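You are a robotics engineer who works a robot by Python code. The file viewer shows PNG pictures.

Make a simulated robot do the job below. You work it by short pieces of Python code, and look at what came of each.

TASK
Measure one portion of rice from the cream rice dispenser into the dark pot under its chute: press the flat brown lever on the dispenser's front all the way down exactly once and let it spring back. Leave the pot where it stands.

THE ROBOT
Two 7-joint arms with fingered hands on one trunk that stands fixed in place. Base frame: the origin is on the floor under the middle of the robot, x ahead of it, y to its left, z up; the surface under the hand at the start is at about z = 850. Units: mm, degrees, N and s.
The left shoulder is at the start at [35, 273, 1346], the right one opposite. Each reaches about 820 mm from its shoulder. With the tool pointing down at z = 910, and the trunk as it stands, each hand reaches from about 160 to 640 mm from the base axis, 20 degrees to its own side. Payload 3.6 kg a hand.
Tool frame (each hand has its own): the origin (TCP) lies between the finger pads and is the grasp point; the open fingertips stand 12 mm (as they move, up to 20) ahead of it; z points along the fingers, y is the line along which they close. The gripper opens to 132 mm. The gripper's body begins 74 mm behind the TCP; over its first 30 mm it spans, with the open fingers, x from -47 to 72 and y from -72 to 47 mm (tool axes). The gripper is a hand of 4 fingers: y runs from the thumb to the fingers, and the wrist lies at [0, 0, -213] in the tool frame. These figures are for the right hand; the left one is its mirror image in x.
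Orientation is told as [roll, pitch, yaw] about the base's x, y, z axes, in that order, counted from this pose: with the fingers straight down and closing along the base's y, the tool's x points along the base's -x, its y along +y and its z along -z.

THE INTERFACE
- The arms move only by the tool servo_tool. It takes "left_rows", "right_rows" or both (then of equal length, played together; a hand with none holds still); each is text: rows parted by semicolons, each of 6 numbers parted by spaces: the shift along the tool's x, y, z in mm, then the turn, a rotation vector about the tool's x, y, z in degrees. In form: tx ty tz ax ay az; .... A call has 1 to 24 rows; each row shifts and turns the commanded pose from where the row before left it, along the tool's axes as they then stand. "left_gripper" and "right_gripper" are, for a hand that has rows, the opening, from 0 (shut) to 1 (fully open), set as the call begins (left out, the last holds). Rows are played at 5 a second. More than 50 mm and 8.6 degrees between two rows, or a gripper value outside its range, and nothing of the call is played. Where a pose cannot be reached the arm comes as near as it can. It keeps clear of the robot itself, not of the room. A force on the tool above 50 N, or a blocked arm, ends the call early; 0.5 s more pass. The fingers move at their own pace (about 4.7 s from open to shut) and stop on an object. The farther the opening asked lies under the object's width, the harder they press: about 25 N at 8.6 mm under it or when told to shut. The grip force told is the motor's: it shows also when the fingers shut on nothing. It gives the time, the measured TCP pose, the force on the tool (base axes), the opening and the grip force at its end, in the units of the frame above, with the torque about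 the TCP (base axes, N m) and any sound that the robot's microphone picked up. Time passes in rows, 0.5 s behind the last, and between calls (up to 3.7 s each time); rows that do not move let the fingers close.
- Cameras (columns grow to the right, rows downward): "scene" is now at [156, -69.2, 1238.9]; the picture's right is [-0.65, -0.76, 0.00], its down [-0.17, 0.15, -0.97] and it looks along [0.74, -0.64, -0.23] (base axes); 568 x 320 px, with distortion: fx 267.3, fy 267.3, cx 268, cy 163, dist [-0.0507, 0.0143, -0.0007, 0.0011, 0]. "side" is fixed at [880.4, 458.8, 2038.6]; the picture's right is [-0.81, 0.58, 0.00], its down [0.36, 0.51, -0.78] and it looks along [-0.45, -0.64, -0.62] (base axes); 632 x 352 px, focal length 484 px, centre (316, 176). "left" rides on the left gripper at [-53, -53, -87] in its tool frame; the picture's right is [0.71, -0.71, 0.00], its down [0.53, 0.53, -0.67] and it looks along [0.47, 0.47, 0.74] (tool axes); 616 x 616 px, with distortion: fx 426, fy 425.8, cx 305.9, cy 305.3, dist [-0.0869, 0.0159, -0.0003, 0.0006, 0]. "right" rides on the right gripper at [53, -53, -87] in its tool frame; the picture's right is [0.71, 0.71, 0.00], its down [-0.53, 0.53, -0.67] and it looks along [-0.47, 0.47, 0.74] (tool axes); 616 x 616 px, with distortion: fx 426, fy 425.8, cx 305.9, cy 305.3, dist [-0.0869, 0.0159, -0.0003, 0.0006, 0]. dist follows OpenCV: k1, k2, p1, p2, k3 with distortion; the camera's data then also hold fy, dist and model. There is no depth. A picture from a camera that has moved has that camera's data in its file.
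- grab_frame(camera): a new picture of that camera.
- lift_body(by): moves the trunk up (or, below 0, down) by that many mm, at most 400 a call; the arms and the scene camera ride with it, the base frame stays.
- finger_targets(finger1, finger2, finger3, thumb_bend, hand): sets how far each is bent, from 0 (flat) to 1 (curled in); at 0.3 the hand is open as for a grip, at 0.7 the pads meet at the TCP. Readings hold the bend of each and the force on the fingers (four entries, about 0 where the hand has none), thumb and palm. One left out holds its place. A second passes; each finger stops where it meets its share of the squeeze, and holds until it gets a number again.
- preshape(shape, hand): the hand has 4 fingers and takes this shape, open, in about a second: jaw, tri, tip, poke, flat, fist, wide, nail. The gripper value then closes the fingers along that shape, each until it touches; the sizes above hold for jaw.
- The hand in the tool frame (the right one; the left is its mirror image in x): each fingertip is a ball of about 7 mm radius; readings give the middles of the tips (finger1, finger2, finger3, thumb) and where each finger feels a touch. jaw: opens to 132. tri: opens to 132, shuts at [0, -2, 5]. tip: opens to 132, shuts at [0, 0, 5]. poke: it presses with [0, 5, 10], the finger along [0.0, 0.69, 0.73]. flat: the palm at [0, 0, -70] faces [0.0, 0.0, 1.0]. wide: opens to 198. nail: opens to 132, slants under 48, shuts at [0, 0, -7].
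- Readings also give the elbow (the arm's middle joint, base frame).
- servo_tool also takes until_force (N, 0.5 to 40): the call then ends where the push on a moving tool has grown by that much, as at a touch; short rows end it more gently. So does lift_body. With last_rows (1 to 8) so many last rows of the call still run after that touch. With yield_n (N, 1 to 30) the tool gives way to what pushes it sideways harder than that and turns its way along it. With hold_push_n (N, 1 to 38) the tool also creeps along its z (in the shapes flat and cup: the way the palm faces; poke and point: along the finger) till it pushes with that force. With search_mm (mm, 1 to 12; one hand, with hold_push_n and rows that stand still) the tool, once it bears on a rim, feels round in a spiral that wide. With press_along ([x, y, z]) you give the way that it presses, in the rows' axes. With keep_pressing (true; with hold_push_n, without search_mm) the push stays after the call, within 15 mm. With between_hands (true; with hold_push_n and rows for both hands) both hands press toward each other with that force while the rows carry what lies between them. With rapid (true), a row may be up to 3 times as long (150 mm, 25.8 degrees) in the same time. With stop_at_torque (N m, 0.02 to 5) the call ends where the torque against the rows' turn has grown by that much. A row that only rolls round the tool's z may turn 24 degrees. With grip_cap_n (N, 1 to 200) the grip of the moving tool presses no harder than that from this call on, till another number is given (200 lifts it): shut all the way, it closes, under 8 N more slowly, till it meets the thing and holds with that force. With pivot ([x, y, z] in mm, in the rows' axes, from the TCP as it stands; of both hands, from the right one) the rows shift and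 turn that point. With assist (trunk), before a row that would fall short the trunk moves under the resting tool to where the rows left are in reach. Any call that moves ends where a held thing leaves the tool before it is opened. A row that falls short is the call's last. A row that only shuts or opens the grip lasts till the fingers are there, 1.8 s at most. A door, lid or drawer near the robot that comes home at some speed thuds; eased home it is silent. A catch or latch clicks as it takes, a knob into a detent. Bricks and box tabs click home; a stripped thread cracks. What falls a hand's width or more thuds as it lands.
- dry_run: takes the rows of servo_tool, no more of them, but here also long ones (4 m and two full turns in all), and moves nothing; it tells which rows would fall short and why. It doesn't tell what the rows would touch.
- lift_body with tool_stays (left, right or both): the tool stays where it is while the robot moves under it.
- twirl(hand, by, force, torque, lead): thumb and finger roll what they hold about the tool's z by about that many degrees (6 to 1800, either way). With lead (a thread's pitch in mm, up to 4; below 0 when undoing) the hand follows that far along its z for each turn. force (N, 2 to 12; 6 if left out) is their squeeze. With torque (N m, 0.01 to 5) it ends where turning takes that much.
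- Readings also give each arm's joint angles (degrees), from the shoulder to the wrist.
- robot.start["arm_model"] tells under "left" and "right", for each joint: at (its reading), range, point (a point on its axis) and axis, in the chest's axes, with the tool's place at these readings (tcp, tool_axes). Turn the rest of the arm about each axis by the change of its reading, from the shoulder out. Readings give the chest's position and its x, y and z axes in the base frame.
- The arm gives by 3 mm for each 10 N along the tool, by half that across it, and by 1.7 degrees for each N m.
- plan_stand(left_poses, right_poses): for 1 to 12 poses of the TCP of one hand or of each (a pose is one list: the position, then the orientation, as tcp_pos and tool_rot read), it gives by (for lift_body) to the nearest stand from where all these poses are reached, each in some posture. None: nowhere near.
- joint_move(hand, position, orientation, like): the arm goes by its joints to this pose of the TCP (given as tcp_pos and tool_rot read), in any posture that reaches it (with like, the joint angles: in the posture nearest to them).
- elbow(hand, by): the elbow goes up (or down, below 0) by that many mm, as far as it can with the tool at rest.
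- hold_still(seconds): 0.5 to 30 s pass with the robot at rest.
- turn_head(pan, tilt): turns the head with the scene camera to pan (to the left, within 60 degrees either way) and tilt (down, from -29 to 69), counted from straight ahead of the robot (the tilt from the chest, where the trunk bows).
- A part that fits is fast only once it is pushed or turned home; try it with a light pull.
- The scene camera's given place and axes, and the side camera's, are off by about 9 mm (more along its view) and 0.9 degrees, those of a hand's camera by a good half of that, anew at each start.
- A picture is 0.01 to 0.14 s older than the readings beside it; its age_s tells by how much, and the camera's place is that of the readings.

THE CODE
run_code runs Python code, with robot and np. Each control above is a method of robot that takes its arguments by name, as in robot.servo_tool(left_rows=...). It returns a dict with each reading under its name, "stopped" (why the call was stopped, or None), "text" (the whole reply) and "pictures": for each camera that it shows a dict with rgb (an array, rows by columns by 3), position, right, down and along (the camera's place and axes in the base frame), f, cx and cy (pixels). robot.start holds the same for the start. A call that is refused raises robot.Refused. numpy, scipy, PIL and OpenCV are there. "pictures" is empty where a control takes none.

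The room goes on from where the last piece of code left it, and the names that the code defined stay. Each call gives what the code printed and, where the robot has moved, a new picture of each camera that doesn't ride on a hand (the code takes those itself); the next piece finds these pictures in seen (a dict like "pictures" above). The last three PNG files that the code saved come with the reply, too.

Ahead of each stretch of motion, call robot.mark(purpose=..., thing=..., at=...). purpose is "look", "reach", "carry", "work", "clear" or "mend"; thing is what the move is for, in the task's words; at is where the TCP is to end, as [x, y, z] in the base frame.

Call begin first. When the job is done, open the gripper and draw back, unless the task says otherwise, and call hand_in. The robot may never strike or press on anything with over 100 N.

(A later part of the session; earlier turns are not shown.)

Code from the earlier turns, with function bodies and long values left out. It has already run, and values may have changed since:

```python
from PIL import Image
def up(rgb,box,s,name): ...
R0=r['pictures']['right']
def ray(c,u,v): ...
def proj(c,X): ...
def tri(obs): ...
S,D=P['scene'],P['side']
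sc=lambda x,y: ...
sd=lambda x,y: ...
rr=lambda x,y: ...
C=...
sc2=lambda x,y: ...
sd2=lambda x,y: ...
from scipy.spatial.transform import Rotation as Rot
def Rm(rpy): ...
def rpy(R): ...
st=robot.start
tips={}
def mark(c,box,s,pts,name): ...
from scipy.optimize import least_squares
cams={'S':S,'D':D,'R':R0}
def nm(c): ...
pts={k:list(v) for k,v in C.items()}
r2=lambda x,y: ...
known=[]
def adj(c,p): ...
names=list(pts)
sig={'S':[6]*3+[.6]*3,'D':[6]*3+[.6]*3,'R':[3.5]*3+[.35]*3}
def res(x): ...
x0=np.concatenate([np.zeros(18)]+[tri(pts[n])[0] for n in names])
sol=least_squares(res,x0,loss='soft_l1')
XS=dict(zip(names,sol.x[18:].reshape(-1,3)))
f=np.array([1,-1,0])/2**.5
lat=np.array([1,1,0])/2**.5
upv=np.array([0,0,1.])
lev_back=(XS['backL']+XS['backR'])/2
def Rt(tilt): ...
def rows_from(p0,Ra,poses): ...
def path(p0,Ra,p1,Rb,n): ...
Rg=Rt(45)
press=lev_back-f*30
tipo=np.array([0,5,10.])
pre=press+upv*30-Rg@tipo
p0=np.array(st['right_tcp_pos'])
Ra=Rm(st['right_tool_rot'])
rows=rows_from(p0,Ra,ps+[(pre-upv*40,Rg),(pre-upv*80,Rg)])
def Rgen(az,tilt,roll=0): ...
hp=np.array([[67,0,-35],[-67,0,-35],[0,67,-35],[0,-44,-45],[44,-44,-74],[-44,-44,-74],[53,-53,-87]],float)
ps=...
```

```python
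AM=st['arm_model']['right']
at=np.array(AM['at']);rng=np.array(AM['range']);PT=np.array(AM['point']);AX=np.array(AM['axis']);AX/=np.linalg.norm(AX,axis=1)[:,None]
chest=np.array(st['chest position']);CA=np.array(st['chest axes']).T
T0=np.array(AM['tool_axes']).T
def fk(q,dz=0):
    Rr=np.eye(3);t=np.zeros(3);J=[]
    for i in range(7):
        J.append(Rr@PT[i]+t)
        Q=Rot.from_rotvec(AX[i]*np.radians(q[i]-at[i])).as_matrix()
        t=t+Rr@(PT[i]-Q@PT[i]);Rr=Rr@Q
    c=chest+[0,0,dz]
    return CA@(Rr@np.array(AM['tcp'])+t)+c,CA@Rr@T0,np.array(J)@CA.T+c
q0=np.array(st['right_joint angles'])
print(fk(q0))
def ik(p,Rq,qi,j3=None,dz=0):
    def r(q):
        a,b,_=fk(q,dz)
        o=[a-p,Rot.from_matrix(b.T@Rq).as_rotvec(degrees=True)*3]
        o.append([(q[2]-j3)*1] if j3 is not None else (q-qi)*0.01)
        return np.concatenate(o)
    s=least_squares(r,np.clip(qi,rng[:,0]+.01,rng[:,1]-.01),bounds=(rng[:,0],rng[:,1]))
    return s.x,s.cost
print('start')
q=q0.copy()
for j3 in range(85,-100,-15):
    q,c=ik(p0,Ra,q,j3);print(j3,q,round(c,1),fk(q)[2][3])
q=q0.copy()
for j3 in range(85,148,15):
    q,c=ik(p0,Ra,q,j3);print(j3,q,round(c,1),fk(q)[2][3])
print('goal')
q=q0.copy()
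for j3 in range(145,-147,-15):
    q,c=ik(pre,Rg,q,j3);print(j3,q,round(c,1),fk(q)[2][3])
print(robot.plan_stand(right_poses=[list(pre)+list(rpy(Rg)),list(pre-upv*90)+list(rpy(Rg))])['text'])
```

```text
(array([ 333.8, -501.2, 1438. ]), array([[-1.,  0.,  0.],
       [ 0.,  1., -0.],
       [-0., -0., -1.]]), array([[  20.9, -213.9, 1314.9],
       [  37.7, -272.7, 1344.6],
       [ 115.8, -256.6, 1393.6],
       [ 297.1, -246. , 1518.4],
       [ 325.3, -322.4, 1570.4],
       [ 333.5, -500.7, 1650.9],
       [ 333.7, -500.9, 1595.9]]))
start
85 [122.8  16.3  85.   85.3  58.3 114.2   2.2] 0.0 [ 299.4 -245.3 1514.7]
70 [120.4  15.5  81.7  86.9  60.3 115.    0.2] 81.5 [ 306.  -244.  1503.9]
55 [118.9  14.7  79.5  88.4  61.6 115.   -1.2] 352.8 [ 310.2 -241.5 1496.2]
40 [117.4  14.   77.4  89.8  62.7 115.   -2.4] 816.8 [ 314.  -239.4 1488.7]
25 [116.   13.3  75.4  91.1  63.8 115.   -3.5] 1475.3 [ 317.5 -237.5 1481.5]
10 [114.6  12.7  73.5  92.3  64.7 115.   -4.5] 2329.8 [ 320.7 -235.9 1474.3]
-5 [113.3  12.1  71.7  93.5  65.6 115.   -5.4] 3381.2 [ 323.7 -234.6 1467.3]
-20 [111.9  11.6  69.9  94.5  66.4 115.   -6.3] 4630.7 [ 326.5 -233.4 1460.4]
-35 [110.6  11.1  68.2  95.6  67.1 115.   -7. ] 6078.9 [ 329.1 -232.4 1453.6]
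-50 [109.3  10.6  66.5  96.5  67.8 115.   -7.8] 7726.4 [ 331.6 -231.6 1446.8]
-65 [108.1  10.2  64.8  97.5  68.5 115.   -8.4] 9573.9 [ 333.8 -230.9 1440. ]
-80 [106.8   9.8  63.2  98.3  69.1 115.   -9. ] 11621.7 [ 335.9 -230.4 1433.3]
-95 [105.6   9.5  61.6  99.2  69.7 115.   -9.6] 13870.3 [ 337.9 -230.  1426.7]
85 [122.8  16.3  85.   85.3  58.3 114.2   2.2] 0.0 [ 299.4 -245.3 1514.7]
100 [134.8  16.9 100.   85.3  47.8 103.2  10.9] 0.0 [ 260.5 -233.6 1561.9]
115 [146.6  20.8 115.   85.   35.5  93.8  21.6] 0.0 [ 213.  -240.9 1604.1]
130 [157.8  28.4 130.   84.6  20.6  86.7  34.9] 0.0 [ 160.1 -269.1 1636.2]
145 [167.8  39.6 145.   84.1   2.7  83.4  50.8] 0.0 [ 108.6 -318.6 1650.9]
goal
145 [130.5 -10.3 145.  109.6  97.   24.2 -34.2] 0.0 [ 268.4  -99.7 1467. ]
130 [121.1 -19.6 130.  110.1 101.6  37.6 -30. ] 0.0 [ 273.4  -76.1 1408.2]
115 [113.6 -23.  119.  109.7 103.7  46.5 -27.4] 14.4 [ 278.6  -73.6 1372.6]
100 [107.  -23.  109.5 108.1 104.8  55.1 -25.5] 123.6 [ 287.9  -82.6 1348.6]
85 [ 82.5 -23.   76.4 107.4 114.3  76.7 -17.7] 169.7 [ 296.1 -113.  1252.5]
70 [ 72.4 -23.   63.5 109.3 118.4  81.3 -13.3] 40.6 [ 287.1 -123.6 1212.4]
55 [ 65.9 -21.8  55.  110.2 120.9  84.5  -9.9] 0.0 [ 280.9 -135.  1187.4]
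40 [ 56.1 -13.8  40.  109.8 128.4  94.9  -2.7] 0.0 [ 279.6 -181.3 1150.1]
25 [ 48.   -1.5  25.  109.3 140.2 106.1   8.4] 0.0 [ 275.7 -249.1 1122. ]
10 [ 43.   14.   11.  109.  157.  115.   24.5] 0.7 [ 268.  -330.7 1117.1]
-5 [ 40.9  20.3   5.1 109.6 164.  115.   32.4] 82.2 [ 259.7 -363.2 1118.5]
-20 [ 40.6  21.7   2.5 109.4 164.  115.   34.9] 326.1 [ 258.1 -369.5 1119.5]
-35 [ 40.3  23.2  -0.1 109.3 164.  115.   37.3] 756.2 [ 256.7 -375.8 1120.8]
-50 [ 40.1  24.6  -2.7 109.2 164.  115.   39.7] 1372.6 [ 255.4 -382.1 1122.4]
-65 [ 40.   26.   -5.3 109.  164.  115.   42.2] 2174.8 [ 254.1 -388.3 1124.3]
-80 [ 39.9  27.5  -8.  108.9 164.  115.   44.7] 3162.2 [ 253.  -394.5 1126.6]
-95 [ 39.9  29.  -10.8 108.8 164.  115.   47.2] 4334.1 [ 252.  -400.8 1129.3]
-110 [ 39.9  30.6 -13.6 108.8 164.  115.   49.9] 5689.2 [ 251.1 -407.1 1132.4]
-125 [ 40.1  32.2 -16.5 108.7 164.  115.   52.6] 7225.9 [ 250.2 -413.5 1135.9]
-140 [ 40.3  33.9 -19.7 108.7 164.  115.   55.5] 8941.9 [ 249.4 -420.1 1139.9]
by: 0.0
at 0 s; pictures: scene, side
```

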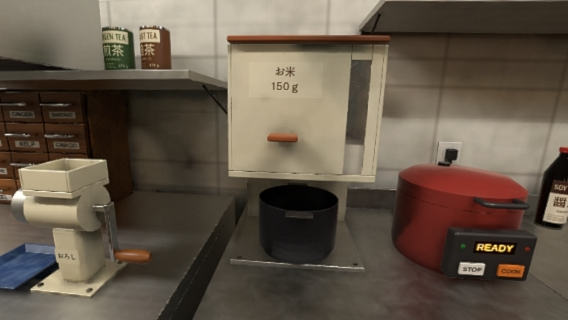

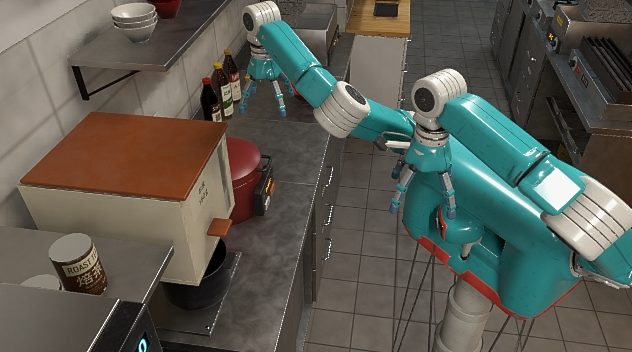

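```python
for tilt in [45,55,60]:
  for j3 in [10,25,35]:
    Rq=Rgen(-45,tilt); g=press+upv*35-Rq@tipo
    qg,c=ik(g,Rq,np.array([48,-1.5,25,109.3,140.2,106.1,8.4]),j3)
    print('tilt',tilt,'j3',j3,qg,round(c,1),fk(qg)[2][3])
    for s in np.linspace(0,1,9):
        a,b,J=fk(q0+(qg-q0)*s)
        tp=a+b@tipo
        print('   %.2f'%s,'tip f,lat,z',np.array([tp@f,tp@lat,tp[2]]),'max f hand %.0f'%((a+hp@b.T)@f).max(),'z axis',np.round(b[:,2]*10))
print(press@f,press@lat)
```

```text
tilt 45 j3 10 [ 43.8  13.3  11.8 109.  155.8 115.   23.2] 2.4 [ 270.9 -326.2 1119.4]
   0.00 tip f,lat,z [ 587.  -114.9 1428. ] max f hand 652 z axis [  0.  -0. -10.]
   0.12 tip f,lat,z [ 617.5 -118.3 1411.2] max f hand 671 z axis [  1.  -1. -10.]
   0.25 tip f,lat,z [ 647.1 -118.7 1400.2] max f hand 690 z axis [  1.  -3. -10.]
   0.38 tip f,lat,z [ 674.1 -111.3 1392. ] max f hand 709 z axis [ 2. -4. -9.]
   0.50 tip f,lat,z [ 697.1  -92.2 1381.6] max f hand 721 z axis [ 2. -5. -8.]
   0.62 tip f,lat,z [ 713.4  -59.9 1362.6] max f hand 725 z axis [ 3. -6. -7.]
   0.75 tip f,lat,z [ 719.4  -16.4 1328.5] max f hand 718 z axis [ 4. -6. -7.]
   0.88 tip f,lat,z [ 710.2   32.7 1275.1] max f hand 700 z axis [ 5. -6. -7.]
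   1.00 tip f,lat,z [ 680.3   78.9 1202.6] max f hand 676 z axis [ 5. -5. -7.]
tilt 45 j3 25 [ 48.7  -1.2  25.  109.2 140.1 106.7   8.1] 0.0 [ 278.4 -249.9 1125.1]
   0.00 tip f,lat,z [ 587.  -114.9 1428. ] max f hand 652 z axis [  0.  -0. -10.]
   0.12 tip f,lat,z [ 613.9 -110.5 1407.2] max f hand 669 z axis [  0.  -1. -10.]
   0.25 tip f,lat,z [ 639.9 -103.6 1388.9] max f hand 684 z axis [  1.  -3. -10.]
   0.38 tip f,lat,z [ 664.1  -91.5 1371.3] max f hand 698 z axis [ 1. -4. -9.]
   0.50 tip f,lat,z [ 684.7  -71.8 1351.9] max f hand 709 z axis [ 2. -5. -9.]
   0.62 tip f,lat,z [ 699.6  -43.7 1327.5] max f hand 712 z axis [ 2. -6. -8.]
   0.75 tip f,lat,z [ 706.    -7.5 1295.3] max f hand 705 z axis [ 3. -6. -7.]
   0.88 tip f,lat,z [ 700.6   34.4 1253.7] max f hand 696 z axis [ 4. -6. -7.]
   1.00 tip f,lat,z [ 679.9   78.6 1203. ] max f hand 676 z axis [ 5. -5. -7.]
tilt 45 j3 35 [ 53.8  -9.9  35.  109.5 131.5  99.1   0.2] 0.0 [ 281.1 -201.9 1142.1]
   0.00 tip f,lat,z [ 587.  -114.9 1428. ] max f hand 652 z axis [  0.  -0. -10.]
   0.12 tip f,lat,z [ 612.4 -105.5 1405.3] max f hand 669 z axis [  0.  -1. -10.]
   0.25 tip f,lat,z [ 637.   -94.2 1383.6] max f hand 683 z axis [  1.  -3. -10.]
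   0.38 tip f,lat,z [ 659.5  -79.1 1361.7] max f hand 694 z axis [ 1. -4. -9.]
   0.50 tip f,lat,z [ 678.5  -58.5 1338.3] max f hand 701 z axis [ 1. -5. -9.]
   0.62 tip f,lat,z [ 692.3  -31.7 1311.5] max f hand 703 z axis [ 2. -5. -8.]
   0.75 tip f,lat,z [ 698.7    1.1 1280.1] max f hand 699 z axis [ 3. -6. -8.]
   0.88 tip f,lat,z [ 695.2   38.5 1243.6] max f hand 693 z axis [ 4. -6. -7.]
   1.00 tip f,lat,z [ 679.9   78.6 1203. ] max f hand 676 z axis [ 5. -5. -7.]
tilt 55 j3 10 [ 38.8   9.2  10.  113.9 148.8 105.4  22.3] 0.0 [ 249.4 -310.2 1094. ]
   0.00 tip f,lat,z [ 587.  -114.9 1428. ] max f hand 652 z axis [  0.  -0. -10.]
   0.12 tip f,lat,z [ 617.4 -123.  1408.3] max f hand 670 z axis [  0.  -1. -10.]
   0.25 tip f,lat,z [ 646.4 -127.8 1395.4] max f hand 690 z axis [ 1. -3. -9.]
   0.38 tip f,lat,z [ 673.1 -123.8 1386.6] max f hand 709 z axis [ 1. -5. -9.]
   0.50 tip f,lat,z [ 696.3 -106.6 1376.7] max f hand 721 z axis [ 2. -6. -8.]
   0.62 tip f,lat,z [ 713.4  -74.3 1358.8] max f hand 725 z axis [ 2. -7. -7.]
   0.75 tip f,lat,z [ 720.2  -28.5 1326. ] max f hand 717 z axis [ 3. -7. -6.]
   0.88 tip f,lat,z [ 711.2   25.3 1274. ] max f hand 692 z axis [ 5. -7. -5.]
   1.00 tip f,lat,z [ 679.9   78.6 1203. ] max f hand 663 z axis [ 6. -6. -6.]
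tilt 55 j3 25 [ 44.1  -8.2  25.  114.3 134.9  93.3   6.7] 0.0 [ 253.5 -218.7 1104.3]
   0.00 tip f,lat,z [ 587.  -114.9 1428. ] max f hand 652 z axis [  0.  -0. -10.]
   0.12 tip f,lat,z [ 615.3 -113.  1403.9] max f hand 670 z axis [  0.  -2. -10.]
   0.25 tip f,lat,z [ 642.4 -108.6 1383.1] max f hand 685 z axis [ 0. -3. -9.]
   0.38 tip f,lat,z [ 667.2  -98.2 1364. ] max f hand 700 z axis [ 1. -5. -9.]
   0.50 tip f,lat,z [ 688.3  -79.2 1343.8] max f hand 711 z axis [ 1. -6. -8.]
   0.62 tip f,lat,z [ 703.2  -50.5 1319.3] max f hand 713 z axis [ 2. -7. -7.]
   0.75 tip f,lat,z [ 709.   -12.8 1287.9] max f hand 704 z axis [ 3. -7. -6.]
   0.88 tip f,lat,z [ 702.3   31.4 1248.6] max f hand 687 z axis [ 5. -7. -6.]
   1.00 tip f,lat,z [ 679.9   78.6 1203. ] max f hand 663 z axis [ 6. -6. -6.]
tilt 55 j3 35 [ 49.5 -16.9  35.  114.6 129.   85.3  -0.5] 0.0 [ 255.1 -172.2 1124.9]
   0.00 tip f,lat,z [ 587.  -114.9 1428. ] max f hand 652 z axis [  0.  -0. -10.]
   0.12 tip f,lat,z [ 614.9 -107.4 1402.2] max f hand 670 z axis [  0.  -2. -10.]
   0.25 tip f,lat,z [ 641.3  -97.9 1378.3] max f hand 684 z axis [ 0. -3. -9.]
   0.38 tip f,lat,z [ 665.2  -83.7 1355.2] max f hand 695 z axis [ 1. -5. -9.]
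   0.50 tip f,lat,z [ 685.   -63.2 1331.1] max f hand 704 z axis [ 1. -6. -8.]
   0.62 tip f,lat,z [ 698.5  -35.5 1304.3] max f hand 705 z axis [ 2. -7. -7.]
   0.75 tip f,lat,z [ 703.6   -1.2 1273.6] max f hand 696 z axis [ 3. -7. -7.]
   0.88 tip f,lat,z [ 697.8   37.7 1239.2] max f hand 684 z axis [ 5. -7. -6.]
   1.00 tip f,lat,z [ 679.9   78.6 1203. ] max f hand 663 z axis [ 6. -6. -6.]
tilt 60 j3 10 [ 36.2   5.9  10.  115.7 144.3  98.8  21.2] 0.0 [ 236.6 -295.4 1081.1]
   0.00 tip f,lat,z [ 587.  -114.9 1428. ] max f hand 652 z axis [  0.  -0. -10.]
   0.12 tip f,lat,z [ 617.7 -124.8 1406.6] max f hand 671 z axis [  0.  -2. -10.]
   0.25 tip f,lat,z [ 646.7 -131.2 1392.4] max f hand 691 z axis [ 0. -3. -9.]
   0.38 tip f,lat,z [ 673.4 -128.4 1382.7] max f hand 709 z axis [ 1. -5. -8.]
   0.50 tip f,lat,z [ 696.7 -111.8 1372.3] max f hand 722 z axis [ 1. -7. -7.]
   0.62 tip f,lat,z [ 713.9  -79.4 1354.3] max f hand 725 z axis [ 2. -8. -6.]
   0.75 tip f,lat,z [ 720.9  -32.8 1322. ] max f hand 717 z axis [ 3. -8. -5.]
   0.88 tip f,lat,z [ 711.7   22.5 1271.2] max f hand 691 z axis [ 5. -7. -5.]
   1.00 tip f,lat,z [ 679.9   78.6 1203. ] max f hand 657 z axis [ 6. -6. -5.]
tilt 60 j3 25 [ 41.6 -11.6  25.  116.1 132.9  85.8   6.5] 0.0 [ 239.2 -203.8 1095.4]
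   0.00 tip f,lat,z [ 587.  -114.9 1428. ] max f hand 652 z axis [  0.  -0. -10.]
   0.12 tip f,lat,z [ 616.7 -114.3 1402.3] max f hand 671 z axis [  0.  -2. -10.]
   0.25 tip f,lat,z [ 644.8 -111.  1380.6] max f hand 686 z axis [ 0. -3. -9.]
   0.38 tip f,lat,z [ 670.4 -101.2 1361. ] max f hand 702 z axis [ 0. -5. -9.]
   0.50 tip f,lat,z [ 691.8  -82.1 1340.5] max f hand 713 z axis [ 1. -6. -8.]
   0.62 tip f,lat,z [ 706.6  -52.8 1315.9] max f hand 715 z axis [ 2. -7. -7.]
   0.75 tip f,lat,z [ 711.6  -14.1 1284.6] max f hand 705 z axis [ 3. -7. -6.]
   0.88 tip f,lat,z [ 703.6   31.  1246.3] max f hand 683 z axis [ 5. -7. -5.]
   1.00 tip f,lat,z [ 679.9   78.6 1203. ] max f hand 657 z axis [ 6. -6. -5.]
tilt 60 j3 35 [ 47.1 -20.2  35.  116.4 128.3  77.8  -0.5] 0.0 [ 240.7 -158.7 1117.5]
   0.00 tip f,lat,z [ 587.  -114.9 1428. ] max f hand 652 z axis [  0.  -0. -10.]
   0.12 tip f,lat,z [ 616.7 -108.4 1400.7] max f hand 671 z axis [  0.  -2. -10.]
   0.25 tip f,lat,z [ 644.6  -99.7 1376. ] max f hand 686 z axis [ 0. -3. -9.]
   0.38 tip f,lat,z [ 669.6  -85.9 1352.4] max f hand 698 z axis [ 1. -5. -9.]
   0.50 tip f,lat,z [ 689.8  -64.9 1328.1] max f hand 707 z axis [ 1. -6. -8.]
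   0.62 tip f,lat,z [ 703.1  -36.4 1301.2] max f hand 707 z axis [ 2. -7. -7.]
   0.75 tip f,lat,z [ 707.1   -1.2 1270.7] max f hand 697 z axis [ 3. -7. -6.]
   0.88 tip f,lat,z [ 699.7   38.2 1237.1] max f hand 680 z axis [ 5. -7. -5.]
   1.00 tip f,lat,z [ 679.9   78.6 1203. ] max f hand 657 z axis [ 6. -6. -5.]
679.9260977425248 78.61114694788903
at 0 s; pictures: none, as the robot has not moved
```

```python
def B(ff,ll,zz): return f*ff+lat*ll+upv*zz
def bez(p0,Ra,pc,Rc,p1,Rb,n):
    o=[]
    def sl(A,Bq,s): return A@Rot.from_rotvec(Rot.from_matrix(A.T@Bq).as_rotvec()*s).as_matrix()
    for i in range(1,n+1):
        u=i/n; s=0.5*u+0.5*(1-np.cos(np.pi*u))/2
        o.append(((1-s)**2*p0+2*s*(1-s)*pc+s*s*p1, sl(sl(Ra,Rc,s),sl(Rc,Rb,s),s)))
    return o
import time
t0=time.time()
for az,tilt in [(-45,45),(-30,45),(-30,55),(-20,55),(-30,65)]:
  Rq=Rgen(az,tilt); g=press+upv*30-Rq@tipo
  for pc,Rc in [(B(600,-115,1220),Rgen(0,40)),(B(620,-50,1220),Rgen(0,70)),(B(620,50,1220),Rgen(20,70)),(B(600,-115,1150),Rgen(0,10))]:
    ps=bez(p0,Ra,pc,Rc,g,Rq,18)
    r=robot.dry_run(right_rows=rows_from(p0,Ra,ps+[(g-upv*30*k,Rq) for k in (1,2,3)]))
    print(az,tilt,pc,r['text'].split('\n')[0][:150])
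print(r.keys(),time.time()-t0)
```

```text
-45 45 [ 342.9 -505.6 1220. ] right hand would fall short: row 13, 14, 15, 16, 17, 18, 19, 20, 21 (row 13: the arm would meet the robot's body; short by 13.0 mm and 1.0 degrees; an
-45 45 [ 403.1 -473.8 1220. ] right hand would fall short: row 11, 12, 13, 14, 15, 16, 17, 18, 19, 20, 21 (row 11: the arm would meet the robot's body; short by 5.0 mm and 1.0 degr
-45 45 [ 473.8 -403.1 1220. ] right hand would fall short: row 11, 12, 13, 14, 15, 16, 17, 18, 19, 20, 21 (row 11: the arm would meet the robot's body; short by 14.0 mm and 2.0 deg
-45 45 [ 342.9 -505.6 1150. ] right hand would fall short: row 13, 14, 15, 16, 17, 18, 19, 20, 21 (row 13: the arm would meet the robot's body; short by 13.0 mm and 2.0 degrees; an
-30 45 [ 342.9 -505.6 1220. ] right hand would fall short: row 14, 15, 16, 17, 18, 19, 20, 21 (row 14: the arm would meet the robot's body; short by 18.0 mm and 1.0 degrees; anothe
-30 45 [ 403.1 -473.8 1220. ] right hand would fall short: row 12, 13, 14, 15, 16, 17, 18, 19, 20, 21 (row 12: the arm would meet the robot's body; short by 9.0 mm and 1.0 degrees;
-30 45 [ 473.8 -403.1 1220. ] right hand would fall short: row 12, 13, 14, 15, 16, 17, 18, 19, 20, 21 (row 12: the arm would meet the robot's body; short by 13.0 mm and 2.0 degrees
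-30 45 [ 342.9 -505.6 1150. ] right hand would fall short: row 14, 15, 16, 17, 18, 19, 20, 21 (row 14: the arm would meet the robot's body; short by 14.0 mm and 2.0 degrees; anothe
-30 55 [ 342.9 -505.6 1220. ] right hand would fall short: row 13, 14, 15, 16, 17, 18, 19, 20, 21 (row 13: the arm would meet the robot's body; short by 8.0 mm and 1.0 degrees; ano
-30 55 [ 403.1 -473.8 1220. ] right hand would fall short: row 12, 13, 14, 15, 16, 17, 18, 19, 20, 21 (row 12: the arm would meet the robot's body; short by 17.0 mm and 2.0 degrees
-30 55 [ 473.8 -403.1 1220. ] right hand would fall short: row 11, 12, 13, 14, 15, 16, 17, 18, 19, 20, 21 (row 11: the arm would meet the robot's body; short by 5.0 mm and 1.0 degr
-30 55 [ 342.9 -505.6 1150. ] right hand would fall short: row 13, 14, 15, 16, 17, 18, 19, 20, 21 (row 13: the arm would meet the robot's body; short by 6.0 mm and 1.0 degrees; ano
-20 55 [ 342.9 -505.6 1220. ] right hand would fall short: row 14, 15, 16, 17, 18, 19, 20, 21 (row 14: the arm would meet the robot's body; short by 9.0 mm and 1.0 degrees; another
-20 55 [ 403.1 -473.8 1220. ] right hand would fall short: row 13, 14, 15, 16, 17, 18, 19, 20, 21 (row 13: the arm would meet the robot's body; short by 12.0 mm and 1.0 degrees; an
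-20 55 [ 473.8 -403.1 1220. ] right hand would fall short: row 12, 13, 14, 15, 16, 17, 18, 19, 20, 21 (row 12: the arm would meet the robot's body; short by 5.0 mm and 1.0 degrees;
-20 55 [ 342.9 -505.6 1150. ] right hand would fall short: row 14, 15, 16, 17, 18, 19, 20, 21 (row 14: the arm would meet the robot's body; short by 6.0 mm and 1.0 degrees; another
-30 65 [ 342.9 -505.6 1220. ] right hand would fall short: row 13, 14, 15, 16, 17, 18, 19, 20, 21 (row 13: the arm would meet the robot's body; short by 11.0 mm and 2.0 degrees; an
-30 65 [ 403.1 -473.8 1220. ] right hand would fall short: row 11, 12, 13, 14, 15, 16, 17, 18, 19, 20, 21 (row 11: the arm would meet the robot's body; short by 6.0 mm and 1.0 degr
-30 65 [ 473.8 -403.1 1220. ] right hand would fall short: row 11, 12, 13, 14, 15, 16, 17, 18, 19, 20, 21 (row 11: the arm would meet the robot's body; short by 15.0 mm and 3.0 deg
-30 65 [ 342.9 -505.6 1150. ] right hand would fall short: row 13, 14, 15, 16, 17, 18, 19, 20, 21 (row 13: the arm would meet the robot's body; short by 15.0 mm and 4.0 degrees; an
dict_keys(['stopped', 'text', 'right hand would fall short', 'right fingertips at the last pose, as now bent (base frame)', 'pictures']) 14.544559478759766
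at 0 s; pictures: scene, side
```

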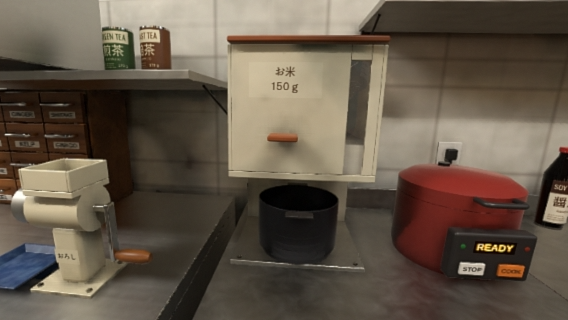

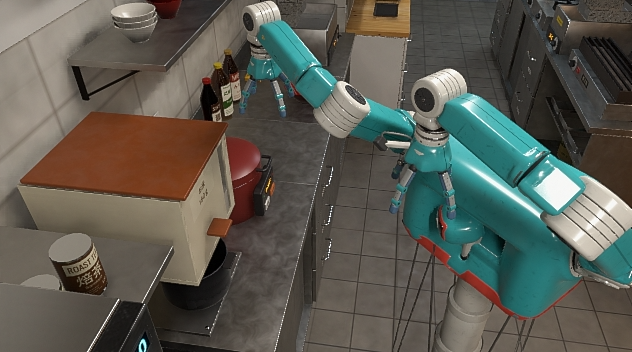

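```python
for az,tilt in [(-45,55),(-35,55),(-30,55),(-35,60)]:
  Rq=Rgen(az,tilt)
  for j3 in [10,18]:
    g=B(635,60,1225)-Rq@tipo
    qg,c=ik(g,Rq,np.array([40,5,j3,114,140.2,100.1,15]),j3)
    mx=[];el=[]
    for s in np.linspace(0,1,21):
        a,b,J=fk(q0+(qg-q0)*s)
        H=a+np.vstack([hp,tipo])@b.T
        mx.append((H@f).max());el.append(J[3,1])
    print(az,tilt,j3,qg,round(c,1),fk(qg)[2][3],'maxf %.0f'%max(mx),'max elbow y %.0f'%max(el))
    for dz in [20,-60]:
        q,c=ik(press+upv*dz-Rq@tipo,Rq,qg)
        print('      ',dz,q,round(c,1),fk(q)[2][3])
```

```text
-45 55 10 [ 39.3   4.7  10.  124.2 142.1 112.4  14.4] 0.0 [ 248.9 -285.3 1091.6] maxf 694 max elbow y -246
       20 [ 37.3   4.9  12.5 113.9 145.7 101.3  19.9] 0.0 [ 241.  -290.1 1084.6]
       -60 [ 26.9   2.3  10.4 111.2 146.   90.1  26.9] 0.0 [ 192.2 -285.6 1048.9]
-45 55 18 [ 42.   -6.6  18.  124.4 133.6 104.1   4.7] 0.0 [ 248.2 -226.3 1097.2] maxf 688 max elbow y -226
       20 [ 40.4  -5.3  21.2 114.1 137.9  94.2  10.9] 0.0 [ 243.6 -236.5 1090.8]
       -60 [ 29.8  -8.4  19.9 111.4 139.4  82.9  17.4] 0.0 [ 196.2 -230.3 1056.1]
-35 55 10 [ 36.3  12.   10.  128.3 158.4 114.7  14.8] 0.0 [ 239.8 -328.  1088.1] maxf 703 max elbow y -246
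       20 [ 33.9  11.8  11.5 118.  160.6 102.2  18.1] 0.0 [ 228.8 -330.  1079.2]
       -60 [ 23.2   9.    9.1 115.3 159.8  89.6  23.4] 0.1 [ 176.7 -323.9 1043.4]
-35 55 18 [ 39.3  -0.4  18.  128.5 148.  108.4   1.6] 0.0 [ 244.7 -262.  1088.3] maxf 694 max elbow y -246
       20 [ 37.1  -0.1  20.6 118.2 151.7  96.9   5.9] 0.0 [ 236.  -267.9 1080.4]
       -60 [ 26.2  -3.5  19.1 115.6 152.8  84.1  10.7] 0.1 [ 184.5 -259.  1045.3]
-30 55 10 [ 35.3  13.   11.9 129.8 164.  114.   12.4] 2.4 [ 235.6 -334.8 1085.9] maxf 706 max elbow y -246
       20 [ 33.5   9.7  15.5 119.5 164.  100.5  11.5] 0.0 [ 226.3 -321.5 1075.6]
       -60 [ 22.5   7.2  12.8 116.9 164.   87.4  16.3] 0.1 [ 172.2 -316.6 1040.1]
-30 55 18 [ 37.7   3.7  18.  130.  156.6 110.6   1.8] 0.0 [ 241.7 -285.8 1085. ] maxf 698 max elbow y -246
       20 [ 35.4   3.7  20.1 119.7 159.5  98.4   4.9] 0.0 [ 231.3 -289.4 1076.3]
       -60 [ 24.4  -0.   18.5 117.  160.2  85.    8.7] 0.1 [ 178.2 -279.2 1040.9]
-35 60 10 [ 33.4   8.1  10.  130.5 154.1 107.6  12.5] 0.0 [ 225.5 -310.1 1073.3] maxf 703 max elbow y -246
       20 [ 31.1   8.3  11.8 120.  156.7  95.5  16.5] 0.0 [ 215.2 -314.3 1066.1]
       -60 [ 20.5   5.7   9.3 116.5 155.7  82.5  22.6] 0.1 [ 161.8 -308.6 1034.1]
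-35 60 18 [ 36.4  -4.5  18.  130.7 145.9 100.7   0.1] 0.0 [ 228.9 -243.5 1077.1] maxf 695 max elbow y -243
       20 [ 34.5  -3.5  20.8 120.2 149.6  89.5   4.8] 0.0 [ 221.6 -252.4 1070.2]
       -60 [ 23.6  -6.7  19.2 116.7 150.6  76.3  10.1] 0.1 [ 169.5 -244.2 1038.9]
at 0 s; pictures: none, as the robot has not moved
```

```python
def dbox(X):
    a=X@f;l=X@lat;z=X[:,2]
    def d(f0,l0,l1,z0,z1): return np.sqrt(np.maximum(f0-a,0)**2+np.maximum(np.maximum(l0-l,l-l1),0)**2+np.maximum(np.maximum(z0-z,z-z1),0)**2)
    return np.minimum.reduce([d(713,-119,199,1069,1350),d(701,-120,199,1342,1360),d(659,49,108,1155,1169)])
for az,tilt,tp in [(-45,55,(600,70,1205)),(-45,60,(600,70,1205)),(-45,60,(585,70,1205)),(-50,60,(600,60,1205)),(-50,58,(600,40,1215)),(-55,58,(600,40,1215))]:
  Rq=Rgen(az,tilt)
  for j3 in [5,10,14]:
    g=B(*tp)-Rq@tipo
    qg,c=ik(g,Rq,np.array([40,5,j3,114,140.2,100.1,15]),j3)
    mx=[];el=[]
    for s in np.linspace(0,1,21):
        a,b,J=fk(q0+(qg-q0)*s)
        H=a+np.vstack([hp,tipo])@b.T
        mx.append(dbox(H).min());el.append(J[3,1])
    print(az,tilt,tp,j3,qg,round(c,1),fk(qg)[2][3],'min clear %.0f'%min(mx),np.argmin(mx))
    Rp=Rgen(-45,55)
    for dz in [20,-60]:
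        q,c=ik(press+upv*dz-Rp@tipo,Rp,qg)
        print('      ',dz,q,round(c,1),fk(q)[2][3])
```

```text
-45 55 (600, 70, 1205) 5 [ 35.1  -0.8   5.  127.9 136.3 111.9  15.3] 0.0 [ 226.9 -258.3 1073.7] min clear 33 13
       20 [ 37.6   3.7  13.5 113.9 144.7 100.5  18.8] 0.0 [ 241.3 -283.7 1084.7]
       -60 [ 27.1   1.2  11.3 111.3 145.3  89.5  25.9] 0.1 [ 192.5 -279.9 1049. ]
-45 55 (600, 70, 1205) 10 [ 36.1  -8.7  10.  128.  130.8 105.7   9.1] 0.0 [ 222.4 -217.6 1077.3] min clear 29 12
       20 [ 39.5  -2.8  19.  114.  139.7  96.1  13. ] 0.0 [ 243.  -249.5 1088.1]
       -60 [ 28.8  -5.6  17.3 111.4 141.   85.   19.8] 0.1 [ 194.9 -244.7 1052.9]
-45 55 (600, 70, 1205) 14 [ 37.4 -14.4  14.  128.1 127.3 100.8   5.1] 0.0 [ 219.  -188.4 1084. ] min clear 29 11
       20 [ 41.2  -7.4  23.2 114.2 136.5  92.6   9.1] 0.0 [ 244.1 -225.5 1093.6]
       -60 [ 30.6 -10.4  21.8 111.5 138.3  81.5  15.7] 0.1 [ 197.3 -220.1 1059. ]
-45 60 (600, 70, 1205) 5 [ 31.9  -6.    5.  129.3 131.5 102.7  13.7] 0.0 [ 207.7 -233.9 1062.9] min clear 28 13
       20 [ 38.6  -0.2  16.7 114.  141.7  97.9  15.3] 0.0 [ 242.3 -263.3 1086.1]
       -60 [ 28.   -2.8  14.7 111.3 142.8  86.9  22.3] 0.0 [ 193.8 -259.3 1050.7]
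-45 60 (600, 70, 1205) 10 [ 32.9 -13.9  10.  129.4 127.2  96.1   8.2] 0.0 [ 202.3 -193.7 1069.9] min clear 26 12
       20 [ 40.7  -6.2  22.1 114.1 137.3  93.5  10.1] 0.0 [ 243.8 -231.6 1092. ]
       -60 [ 30.1  -9.1  20.6 111.5 139.   82.4  16.8] 0.0 [ 196.6 -226.8 1057.1]
-45 60 (600, 70, 1205) 14 [ 34.3 -19.5  14.  129.5 124.6  91.1   4.5] 0.0 [ 198.5 -165.6 1078.9] min clear 25 11
       20 [ 42.7 -10.3  26.2 114.2 134.4  90.2   6.6] 0.0 [ 244.9 -209.8 1098.7]
       -60 [ 32.  -13.4  25.  111.6 136.6  79.1  13. ] 0.0 [ 199.1 -204.5 1064.3]
-45 60 (585, 70, 1205) 5 [ 31.2 -11.2   5.  131.2 127.1 100.5  10.7] 0.0 [ 198.4 -206.7 1063.2] min clear 33 12
       20 [ 39.6  -3.2  19.3 114.  139.4  95.8  12.7] 0.0 [ 243.1 -247.6 1088.5]
       -60 [ 28.9  -5.8  17.5 111.4 140.9  84.8  19.6] 0.1 [ 195.  -243.5 1053.2]
-45 60 (585, 70, 1205) 10 [ 32.3 -19.2  10.  131.3 123.3  93.5   5.7] 0.0 [ 191.5 -167.1 1073.5] min clear 31 11
       20 [ 41.9  -8.8  24.6 114.2 135.5  91.4   7.9] 0.0 [ 244.5 -217.9 1095.9]
       -60 [ 31.2 -11.7  23.2 111.5 137.5  80.4  14.5] 0.1 [ 198.1 -213.1 1061.2]
-45 60 (585, 70, 1205) 14 [ 33.4 -23.   12.9 131.4 121.8  90.1   3.3] 0.7 [ 188.7 -148.6 1081.2] min clear 31 10
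       20 [ 43.2 -11.4  27.4 114.3 133.7  89.2   5.7] 0.0 [ 245.2 -203.8 1100.9]
       -60 [ 32.5 -14.5  26.2 111.6 136.   78.2  12.1] 0.1 [ 199.9 -198.9 1066.5]
-50 60 (600, 60, 1205) 5 [ 32.4  -6.8   5.  128.1 126.4 103.   15.6] 0.0 [ 209.1 -229.  1064.9] min clear 29 13
       20 [ 38.8  -0.9  17.3 114.  141.2  97.5  14.7] 0.0 [ 242.5 -259.7 1086.6]
       -60 [ 28.2  -3.4  15.2 111.3 142.4  86.5  21.8] 0.0 [ 194.  -256.4 1051.1]
-50 60 (600, 60, 1205) 10 [ 33.5 -14.5  10.  128.1 122.3  96.2  10.8] 0.0 [ 203.5 -189.9 1072.1] min clear 27 12
       20 [ 40.9  -6.7  22.5 114.1 137.   93.2   9.7] 0.0 [ 243.9 -229.2 1092.6]
       -60 [ 30.2  -9.4  20.9 111.5 138.8  82.2  16.5] 0.0 [ 196.8 -225.1 1057.5]
-50 60 (600, 60, 1205) 14 [ 34.8 -20.   14.  128.2 119.7  91.    7.7] 0.0 [ 199.5 -162.5 1081.1] min clear 26 11
       20 [ 42.8 -10.6  26.5 114.3 134.2  89.9   6.3] 0.0 [ 245.  -208.1 1099.3]
       -60 [ 32.1 -13.5  25.2 111.6 136.5  79.   12.9] 0.0 [ 199.2 -203.7 1064.6]
-50 58 (600, 40, 1215) 5 [ 33.9   0.    5.  131.  131.5 111.7  14.8] 0.0 [ 222.6 -263.9 1069.9] min clear 37 13
       20 [ 37.8   2.8  14.2 113.9 144.1 100.   18. ] 0.0 [ 241.5 -279.4 1084.8]
       -60 [ 27.3   0.5  11.9 111.3 144.8  89.   25.2] 0.1 [ 192.7 -276.2 1049.2]
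-50 58 (600, 40, 1215) 10 [ 35.   -8.3  10.  131.1 126.3 104.7   8.9] 0.0 [ 218.5 -220.9 1073.4] min clear 33 12
       20 [ 39.8  -3.7  19.7 114.1 139.1  95.5  12.3] 0.0 [ 243.2 -245.2 1088.9]
       -60 [ 29.1  -6.3  17.9 111.4 140.6  84.4  19.2] 0.1 [ 195.3 -240.9 1053.7]
-50 58 (600, 40, 1215) 14 [ 36.4 -14.3  14.  131.2 123.1  99.3   5. ] 0.0 [ 215.2 -190.2 1080.5] min clear 32 11
       20 [ 41.6  -8.2  24.  114.2 135.9  92.    8.4] 0.0 [ 244.3 -221.3 1094.8]
       -60 [ 30.9 -11.1  22.6 111.5 137.9  80.9  15.1] 0.1 [ 197.7 -216.4 1060.1]
-55 58 (600, 40, 1215) 5 [ 35.2  -2.3   5.  128.  125.3 110.7  16.7] 0.0 [ 226.  -249.9 1073.9] min clear 37 13
       20 [ 38.2   1.3  15.5 114.  142.8  98.9  16.6] 0.0 [ 241.9 -271.  1085.4]
       -60 [ 27.6  -1.   13.2 111.3 143.9  88.1  23.9] 0.1 [ 193.2 -268.5 1049.7]
-55 58 (600, 40, 1215) 10 [ 36.3 -10.2  10.  128.1 120.4 103.5  11.9] 0.0 [ 221.  -209.6 1078.3] min clear 33 12
       20 [ 40.2  -4.8  20.7 114.1 138.3  94.6  11.3] 0.0 [ 243.5 -239.2 1090.1]
       -60 [ 29.4  -7.3  18.9 111.4 140.   83.7  18.3] 0.1 [ 195.7 -235.8 1054.8]
-55 58 (600, 40, 1215) 14 [ 37.6 -15.9  14.  128.2 117.3  98.1   8.8] 0.0 [ 217.1 -180.8 1085.7] min clear 33 11
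       20 [ 42.   -9.   24.8 114.2 135.4  91.3   7.7] 0.0 [ 244.6 -216.9 1096.2]
       -60 [ 31.2 -11.7  23.3 111.5 137.5  80.4  14.5] 0.1 [ 198.1 -212.9 1061.3]
at 0 s; pictures: none, as the robot has not moved
```

```python
Rp=Rgen(-45,55)
robot.mark(purpose='reach',thing='flat brown lever',at=[float(v) for v in press+upv*15-Rp@tipo])
r=robot.preshape(shape='poke',hand='right'); print(r['text'])
R1=robot.grab_frame(camera='right')['pictures']['right']; Image.fromarray(R1['rgb']).save('a.png')
D1=robot.grab_frame(camera='side')['pictures']['side']; up(D1['rgb'],(215,30,315,130),8,'b.png')
```

```text
t: 1.6
left_tcp_pos: [290.6, -5.1, 1444.5]
left_tool_rot: [0.0, 0.1, 0.0]
left_contact_force: [-0.9, 0.1, -0.3]
left_ft_torque: [-0.01, -0.02, 0.06]
left_opening: 132.1
left_gripper_force: 0.2
left_shape: jaw
left_bend: [0.3, 0.3, 0.3, 0.3]
left_finger forces: [0.1, 0.1, 0.0, 0.0, 0.1, 0.1]
left_fingertips: [[-72.9, 0.6, 5.0], [-0.3, 73.7, 5.0], [72.9, -0.3, 4.7], [0.4, -72.7, 4.4]]
left_joint angles: [131.7, 33.4, -68.1, 82.8, -46.5, 104.7, -2.1]
left_elbow: [257.3, 270.4, 1565.2]
right_tcp_pos: [333.7, -501.0, 1434.4]
right_tool_rot: [-0.2, 0.0, 0.0]
right_contact_force: [-0.3, -0.8, 1.2]
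right_ft_torque: [-0.02, -0.03, -0.03]
right_opening: 0.0
right_gripper_force: 0.0
right_shape: poke
right_bend: [0.77, 0.76, 0.77, 0.92]
right_finger forces: [0.0, 0.1, 0.0, 0.1, 0.1, 0.0]
right_fingertips: [[17.9, 0.0, -24.6], [0.1, 18.3, -24.0], [-18.7, 0.3, -25.1], [0.1, 2.2, 5.2]]
right_joint angles: [123.5, 16.6, 85.4, 84.7, 57.8, 114.1, 2.6]
right_elbow: [299.6, -248.5, 1517.5]
trunk travel left (down, up): [-590.0, 86.0]
chest position: [1.9, 0.6, 1313.4]
chest axes: [[1.0, 0.0, -0.0026], [0.0, 1.0, 0.0], [0.0026, 0.0, 1.0]]
head pan, tilt: [-40.9, 13.0]
at 2 s; pictures: scene, side, a.png, b.png
```

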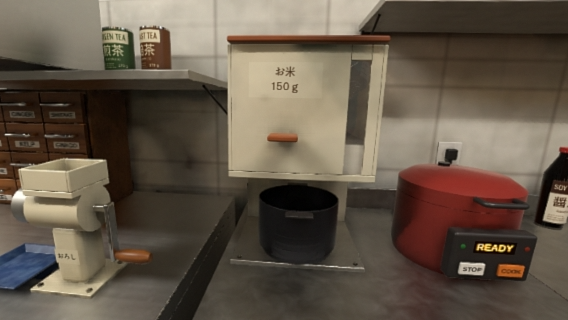

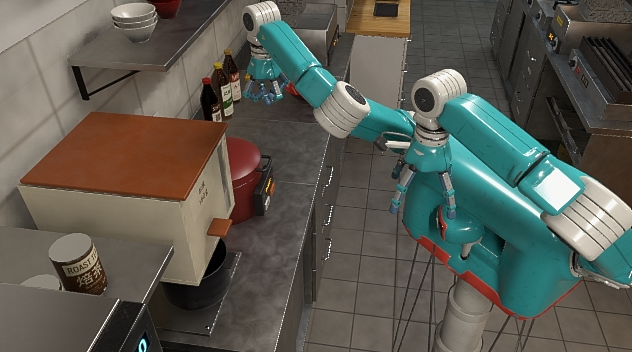

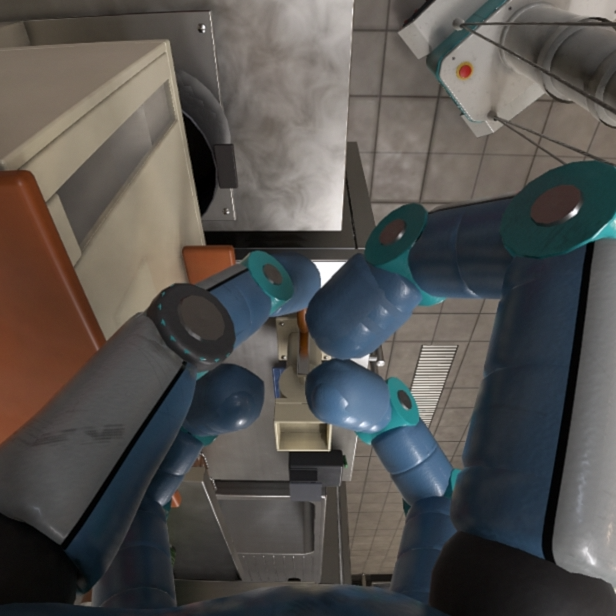

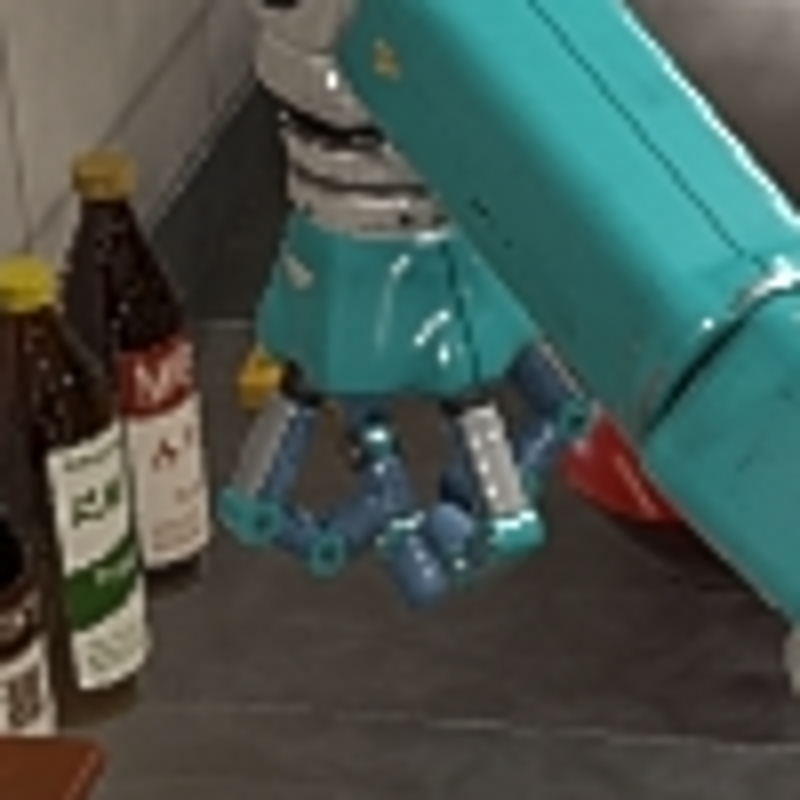

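```python
hp=np.array([[67,0,-30],[-67,0,-30],[0,67,-30],[36,0,-5],[-36,0,-5],[0,36,-5],[0,-44,-35],[44,-44,-74],[-44,-44,-74],[-44,44,-74],[44,44,-74],[70,-70,-80],[0,2,12]],float)
for az,tilt,tp in [(-45,55,(600,60,1200)),(-45,55,(590,60,1195)),(-45,57,(595,50,1200)),(-45,57,(585,45,1200)),(-45,58,(600,45,1205))]:
  Rq=Rgen(az,tilt)
  for j3 in [3,6,10]:
    g=B(*tp)-Rq@tipo
    qg,c=ik(g,Rq,np.array([40,5,j3,114,140.2,100.1,15]),j3)
    mx=[]
    for s in np.linspace(0,1,21):
        a,b,J=fk(q0+(qg-q0)*s)
        mx.append(dbox(a+hp@b.T).min())
    print(az,tilt,tp,j3,qg,round(c,1),fk(qg)[2][3],'min clear %.0f'%min(mx),np.argmin(mx))
```

```text
-45 55 (600, 60, 1200) 3 [ 33.2   4.    3.  129.6 140.5 114.8  18.7] 0.0 [ 222.2 -284.9 1069.1] min clear 23 13
-45 55 (600, 60, 1200) 6 [ 33.6  -1.1   6.  129.6 136.6 111.1  14.2] 0.0 [ 220.  -258.4 1068.4] min clear 24 12
-45 55 (600, 60, 1200) 10 [ 34.5  -7.6  10.  129.6 132.2 106.1   9. ] 0.0 [ 217.1 -225.  1071.4] min clear 23 12
-45 55 (590, 60, 1195) 3 [ 32.    0.3   3.  130.9 137.  113.   16.5] 0.0 [ 214.1 -266.2 1063.5] min clear 27 12
-45 55 (590, 60, 1195) 6 [ 32.4  -4.9   6.  130.9 133.4 109.1  12.3] 0.0 [ 211.1 -239.3 1064.4] min clear 27 12
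-45 55 (590, 60, 1195) 10 [ 33.3 -11.4  10.  131.  129.4 103.9   7.4] 0.0 [ 207.3 -206.  1069.4] min clear 26 11
-45 57 (595, 50, 1200) 3 [ 30.9   2.4   3.  132.5 138.4 112.5  16.8] 0.0 [ 211.  -278.5 1061. ] min clear 25 12
-45 57 (595, 50, 1200) 6 [ 31.3  -3.    6.  132.5 134.8 108.5  12.3] 0.0 [ 208.6 -250.7 1061. ] min clear 26 12
-45 57 (595, 50, 1200) 10 [ 32.3  -9.7  10.  132.6 130.8 103.2   7.2] 0.0 [ 205.4 -216.  1065.3] min clear 25 11
-45 57 (585, 45, 1200) 3 [ 30.2   0.1   3.  134.7 135.9 112.3  14.4] 0.0 [ 206.  -266.6 1058. ] min clear 32 12
-45 57 (585, 45, 1200) 6 [ 30.7  -5.5   6.  134.7 132.5 108.   10. ] 0.0 [ 203.  -238.  1059.1] min clear 30 12
-45 57 (585, 45, 1200) 10 [ 31.7 -12.4  10.  134.8 128.7 102.4   5. ] 0.0 [ 199.2 -202.7 1064.9] min clear 29 11
-45 58 (600, 45, 1205) 3 [ 30.9   4.7   3.  132.9 140.1 112.9  17.6] 0.0 [ 212.4 -290.9 1062.1] min clear 24 13
-45 58 (600, 45, 1205) 6 [ 31.3  -0.8   6.  132.9 136.4 109.   12.9] 0.0 [ 210.5 -262.6 1061.2] min clear 25 12
-45 58 (600, 45, 1205) 10 [ 32.3  -7.6  10.  133.  132.3 103.8   7.5] 0.0 [ 208.  -227.2 1064.4] min clear 24 12
at 2 s; pictures: none, as the robot has not moved
```

```python
Rq=Rgen(-47,56); g=B(582,50,1200)-Rq@tipo
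qg,c=ik(g,Rq,np.array([32,0,3,130,135,110,15]),3)
cl=min(dbox(fk(q0+(qg-q0)*s)[0]+hp@fk(q0+(qg-q0)*s)[1].T).min() for s in np.linspace(0,1,41))
print(qg,c,cl,fk(qg)[2][3])
assert c<0.5 and cl>30
r=robot.joint_move(hand='right',position=[float(v) for v in g],orientation=[float(v) for v in rpy(Rq)],like=[float(v) for v in qg]); print(r['text'])
last=r
R2=robot.grab_frame(camera='right')['pictures']['right']; Image.fromarray(R2['rgb']).resize((1232,1232),Image.BICUBIC).save('a.png')
```

```text
[ 31.7  -2.2   3.  132.9 132.2 112.4  14.4] 1.4111953717347638e-25 34.72300672909383 [ 210.6 -252.9 1062.2]
Traceback (most recent call last):
  File "code15", line 7, in <module>
    r=robot.joint_move(hand='right',position=[float(v) for v in g],orientation=[float(v) for v in rpy(Rq)],like=[float(v) for v in qg]); print(r['text'])
Refused: it found no way there; nothing moved
at 2 s; pictures: scene, side
```

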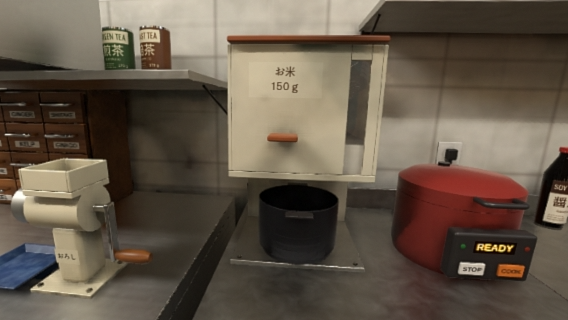

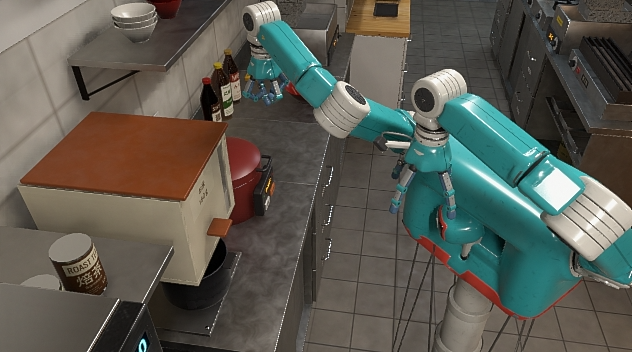

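```python
def dev(qg):
    a0=fk(q0)[0];a1=fk(qg)[0];u=(a1-a0)/np.linalg.norm(a1-a0)
    A=np.array([fk(q0+(qg-q0)*s)[0] for s in np.linspace(0,1,21)])
    d=A-a0
    return np.linalg.norm(d-np.outer(d@u,u),axis=1).max(), np.linalg.norm(A-(a0+np.outer(np.linspace(0,1,21),a1-a0)),axis=1).max(),A[:,2].min()-a1[2]
print(dev(qg))
for s in np.linspace(0,1,9):
    a,b,J=fk(q0+(qg-q0)*s);print(a,J[3],J[5])
for az,tilt,tp in [(-47,56,(582,50,1200)),(-45,55,(600,60,1200)),(-45,55,(620,70,1200)),(-45,55,(640,70,1200)),(-45,55,(675,78,1190)),(-45,55,(675,78,1110)),(-45,65,(600,60,1200)),(-45,65,(675,78,1110))]:
    Rx=Rgen(az,tilt); gx=B(*tp)-Rx@tipo
    print(az,tilt,tp,robot.plan_stand(right_poses=[list(gx)+list(rpy(Rx))])['text'], robot.dry_run(right_rows=rows_from(p0,Ra,path(p0,Ra,gx,Rx,14)))['text'].split('\n')[0][-190:])
```

```text
(np.float64(63.424190932833426), np.float64(102.23982812586587), np.float64(-2.2737367544323206e-13))
[ 333.8 -501.2 1438. ] [ 297.1 -246.  1518.4] [ 333.5 -500.7 1650.9]
[ 338.6 -517.9 1414.1] [ 327.1 -248.7 1463.1] [ 336.5 -488.5 1624.9]
[ 346.3 -529.7 1396.4] [ 346.3 -252.  1402.7] [ 343.1 -464.6 1599.1]
[ 359.4 -533.9 1381.8] [ 353.6 -255.4 1339.2] [ 352.9 -432.  1568.6]
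[ 378.7 -527.7 1365.6] [ 348.5 -258.3 1275. ] [ 363.  -393.8 1530.4]
[ 402.3 -508.9 1342.7] [ 330.7 -260.2 1212.6] [ 368.7 -353.3 1484.1]
[ 425.6 -476.5 1309. ] [ 301.  -260.2 1154.7] [ 365.5 -313.3 1431.9]
[ 441.8 -430.4 1263.6] [ 260.3 -258.  1103.8] [ 350.5 -276.  1378.3]
[ 443.1 -372.2 1209.7] [ 210.6 -252.9 1062.2] [ 322.8 -243.1 1328.8]
-47 56 (582, 50, 1200) by: 0.0  arm would meet the robot's body; short by 8.0 mm and 2.0 degrees; another posture of the arm reaches the last pose; with assist the robot looks for a place from which the rows are in reach)
-45 55 (600, 60, 1200) by: 0.0 arm would meet the robot's body; short by 31.0 mm and 7.0 degrees; another posture of the arm reaches the last pose; with assist the robot looks for a place from which the rows are in reach)
-45 55 (620, 70, 1200) by: 0.0 arm would meet the robot's body; short by 31.0 mm and 7.0 degrees; another posture of the arm reaches the last pose; with assist the robot looks for a place from which the rows are in reach)
-45 55 (640, 70, 1200) by: 0.0 arm would meet the robot's body; short by 26.0 mm and 6.0 degrees; another posture of the arm reaches the last pose; with assist the robot looks for a place from which the rows are in reach)
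-45 55 (675, 78, 1190) by: 0.0 arm would meet the robot's body; short by 20.0 mm and 5.0 degrees; another posture of the arm reaches the last pose; with assist the robot looks for a place from which the rows are in reach)
-45 55 (675, 78, 1110) by: 0.0 arm would meet the robot's body; short by 39.0 mm and 7.0 degrees; another posture of the arm reaches the last pose; with assist the robot looks for a place from which the rows are in reach)
-45 65 (600, 60, 1200) by: 0.0 arm would meet the robot's body; short by 10.0 mm and 3.0 degrees; another posture of the arm reaches the last pose; with assist the robot looks for a place from which the rows are in reach)
-45 65 (675, 78, 1110) by: 0.0 arm would meet the robot's body; short by 13.0 mm and 3.0 degrees; another posture of the arm reaches the last pose; with assist the robot looks for a place from which the rows are in reach)
at 2 s; pictures: scene, side
```

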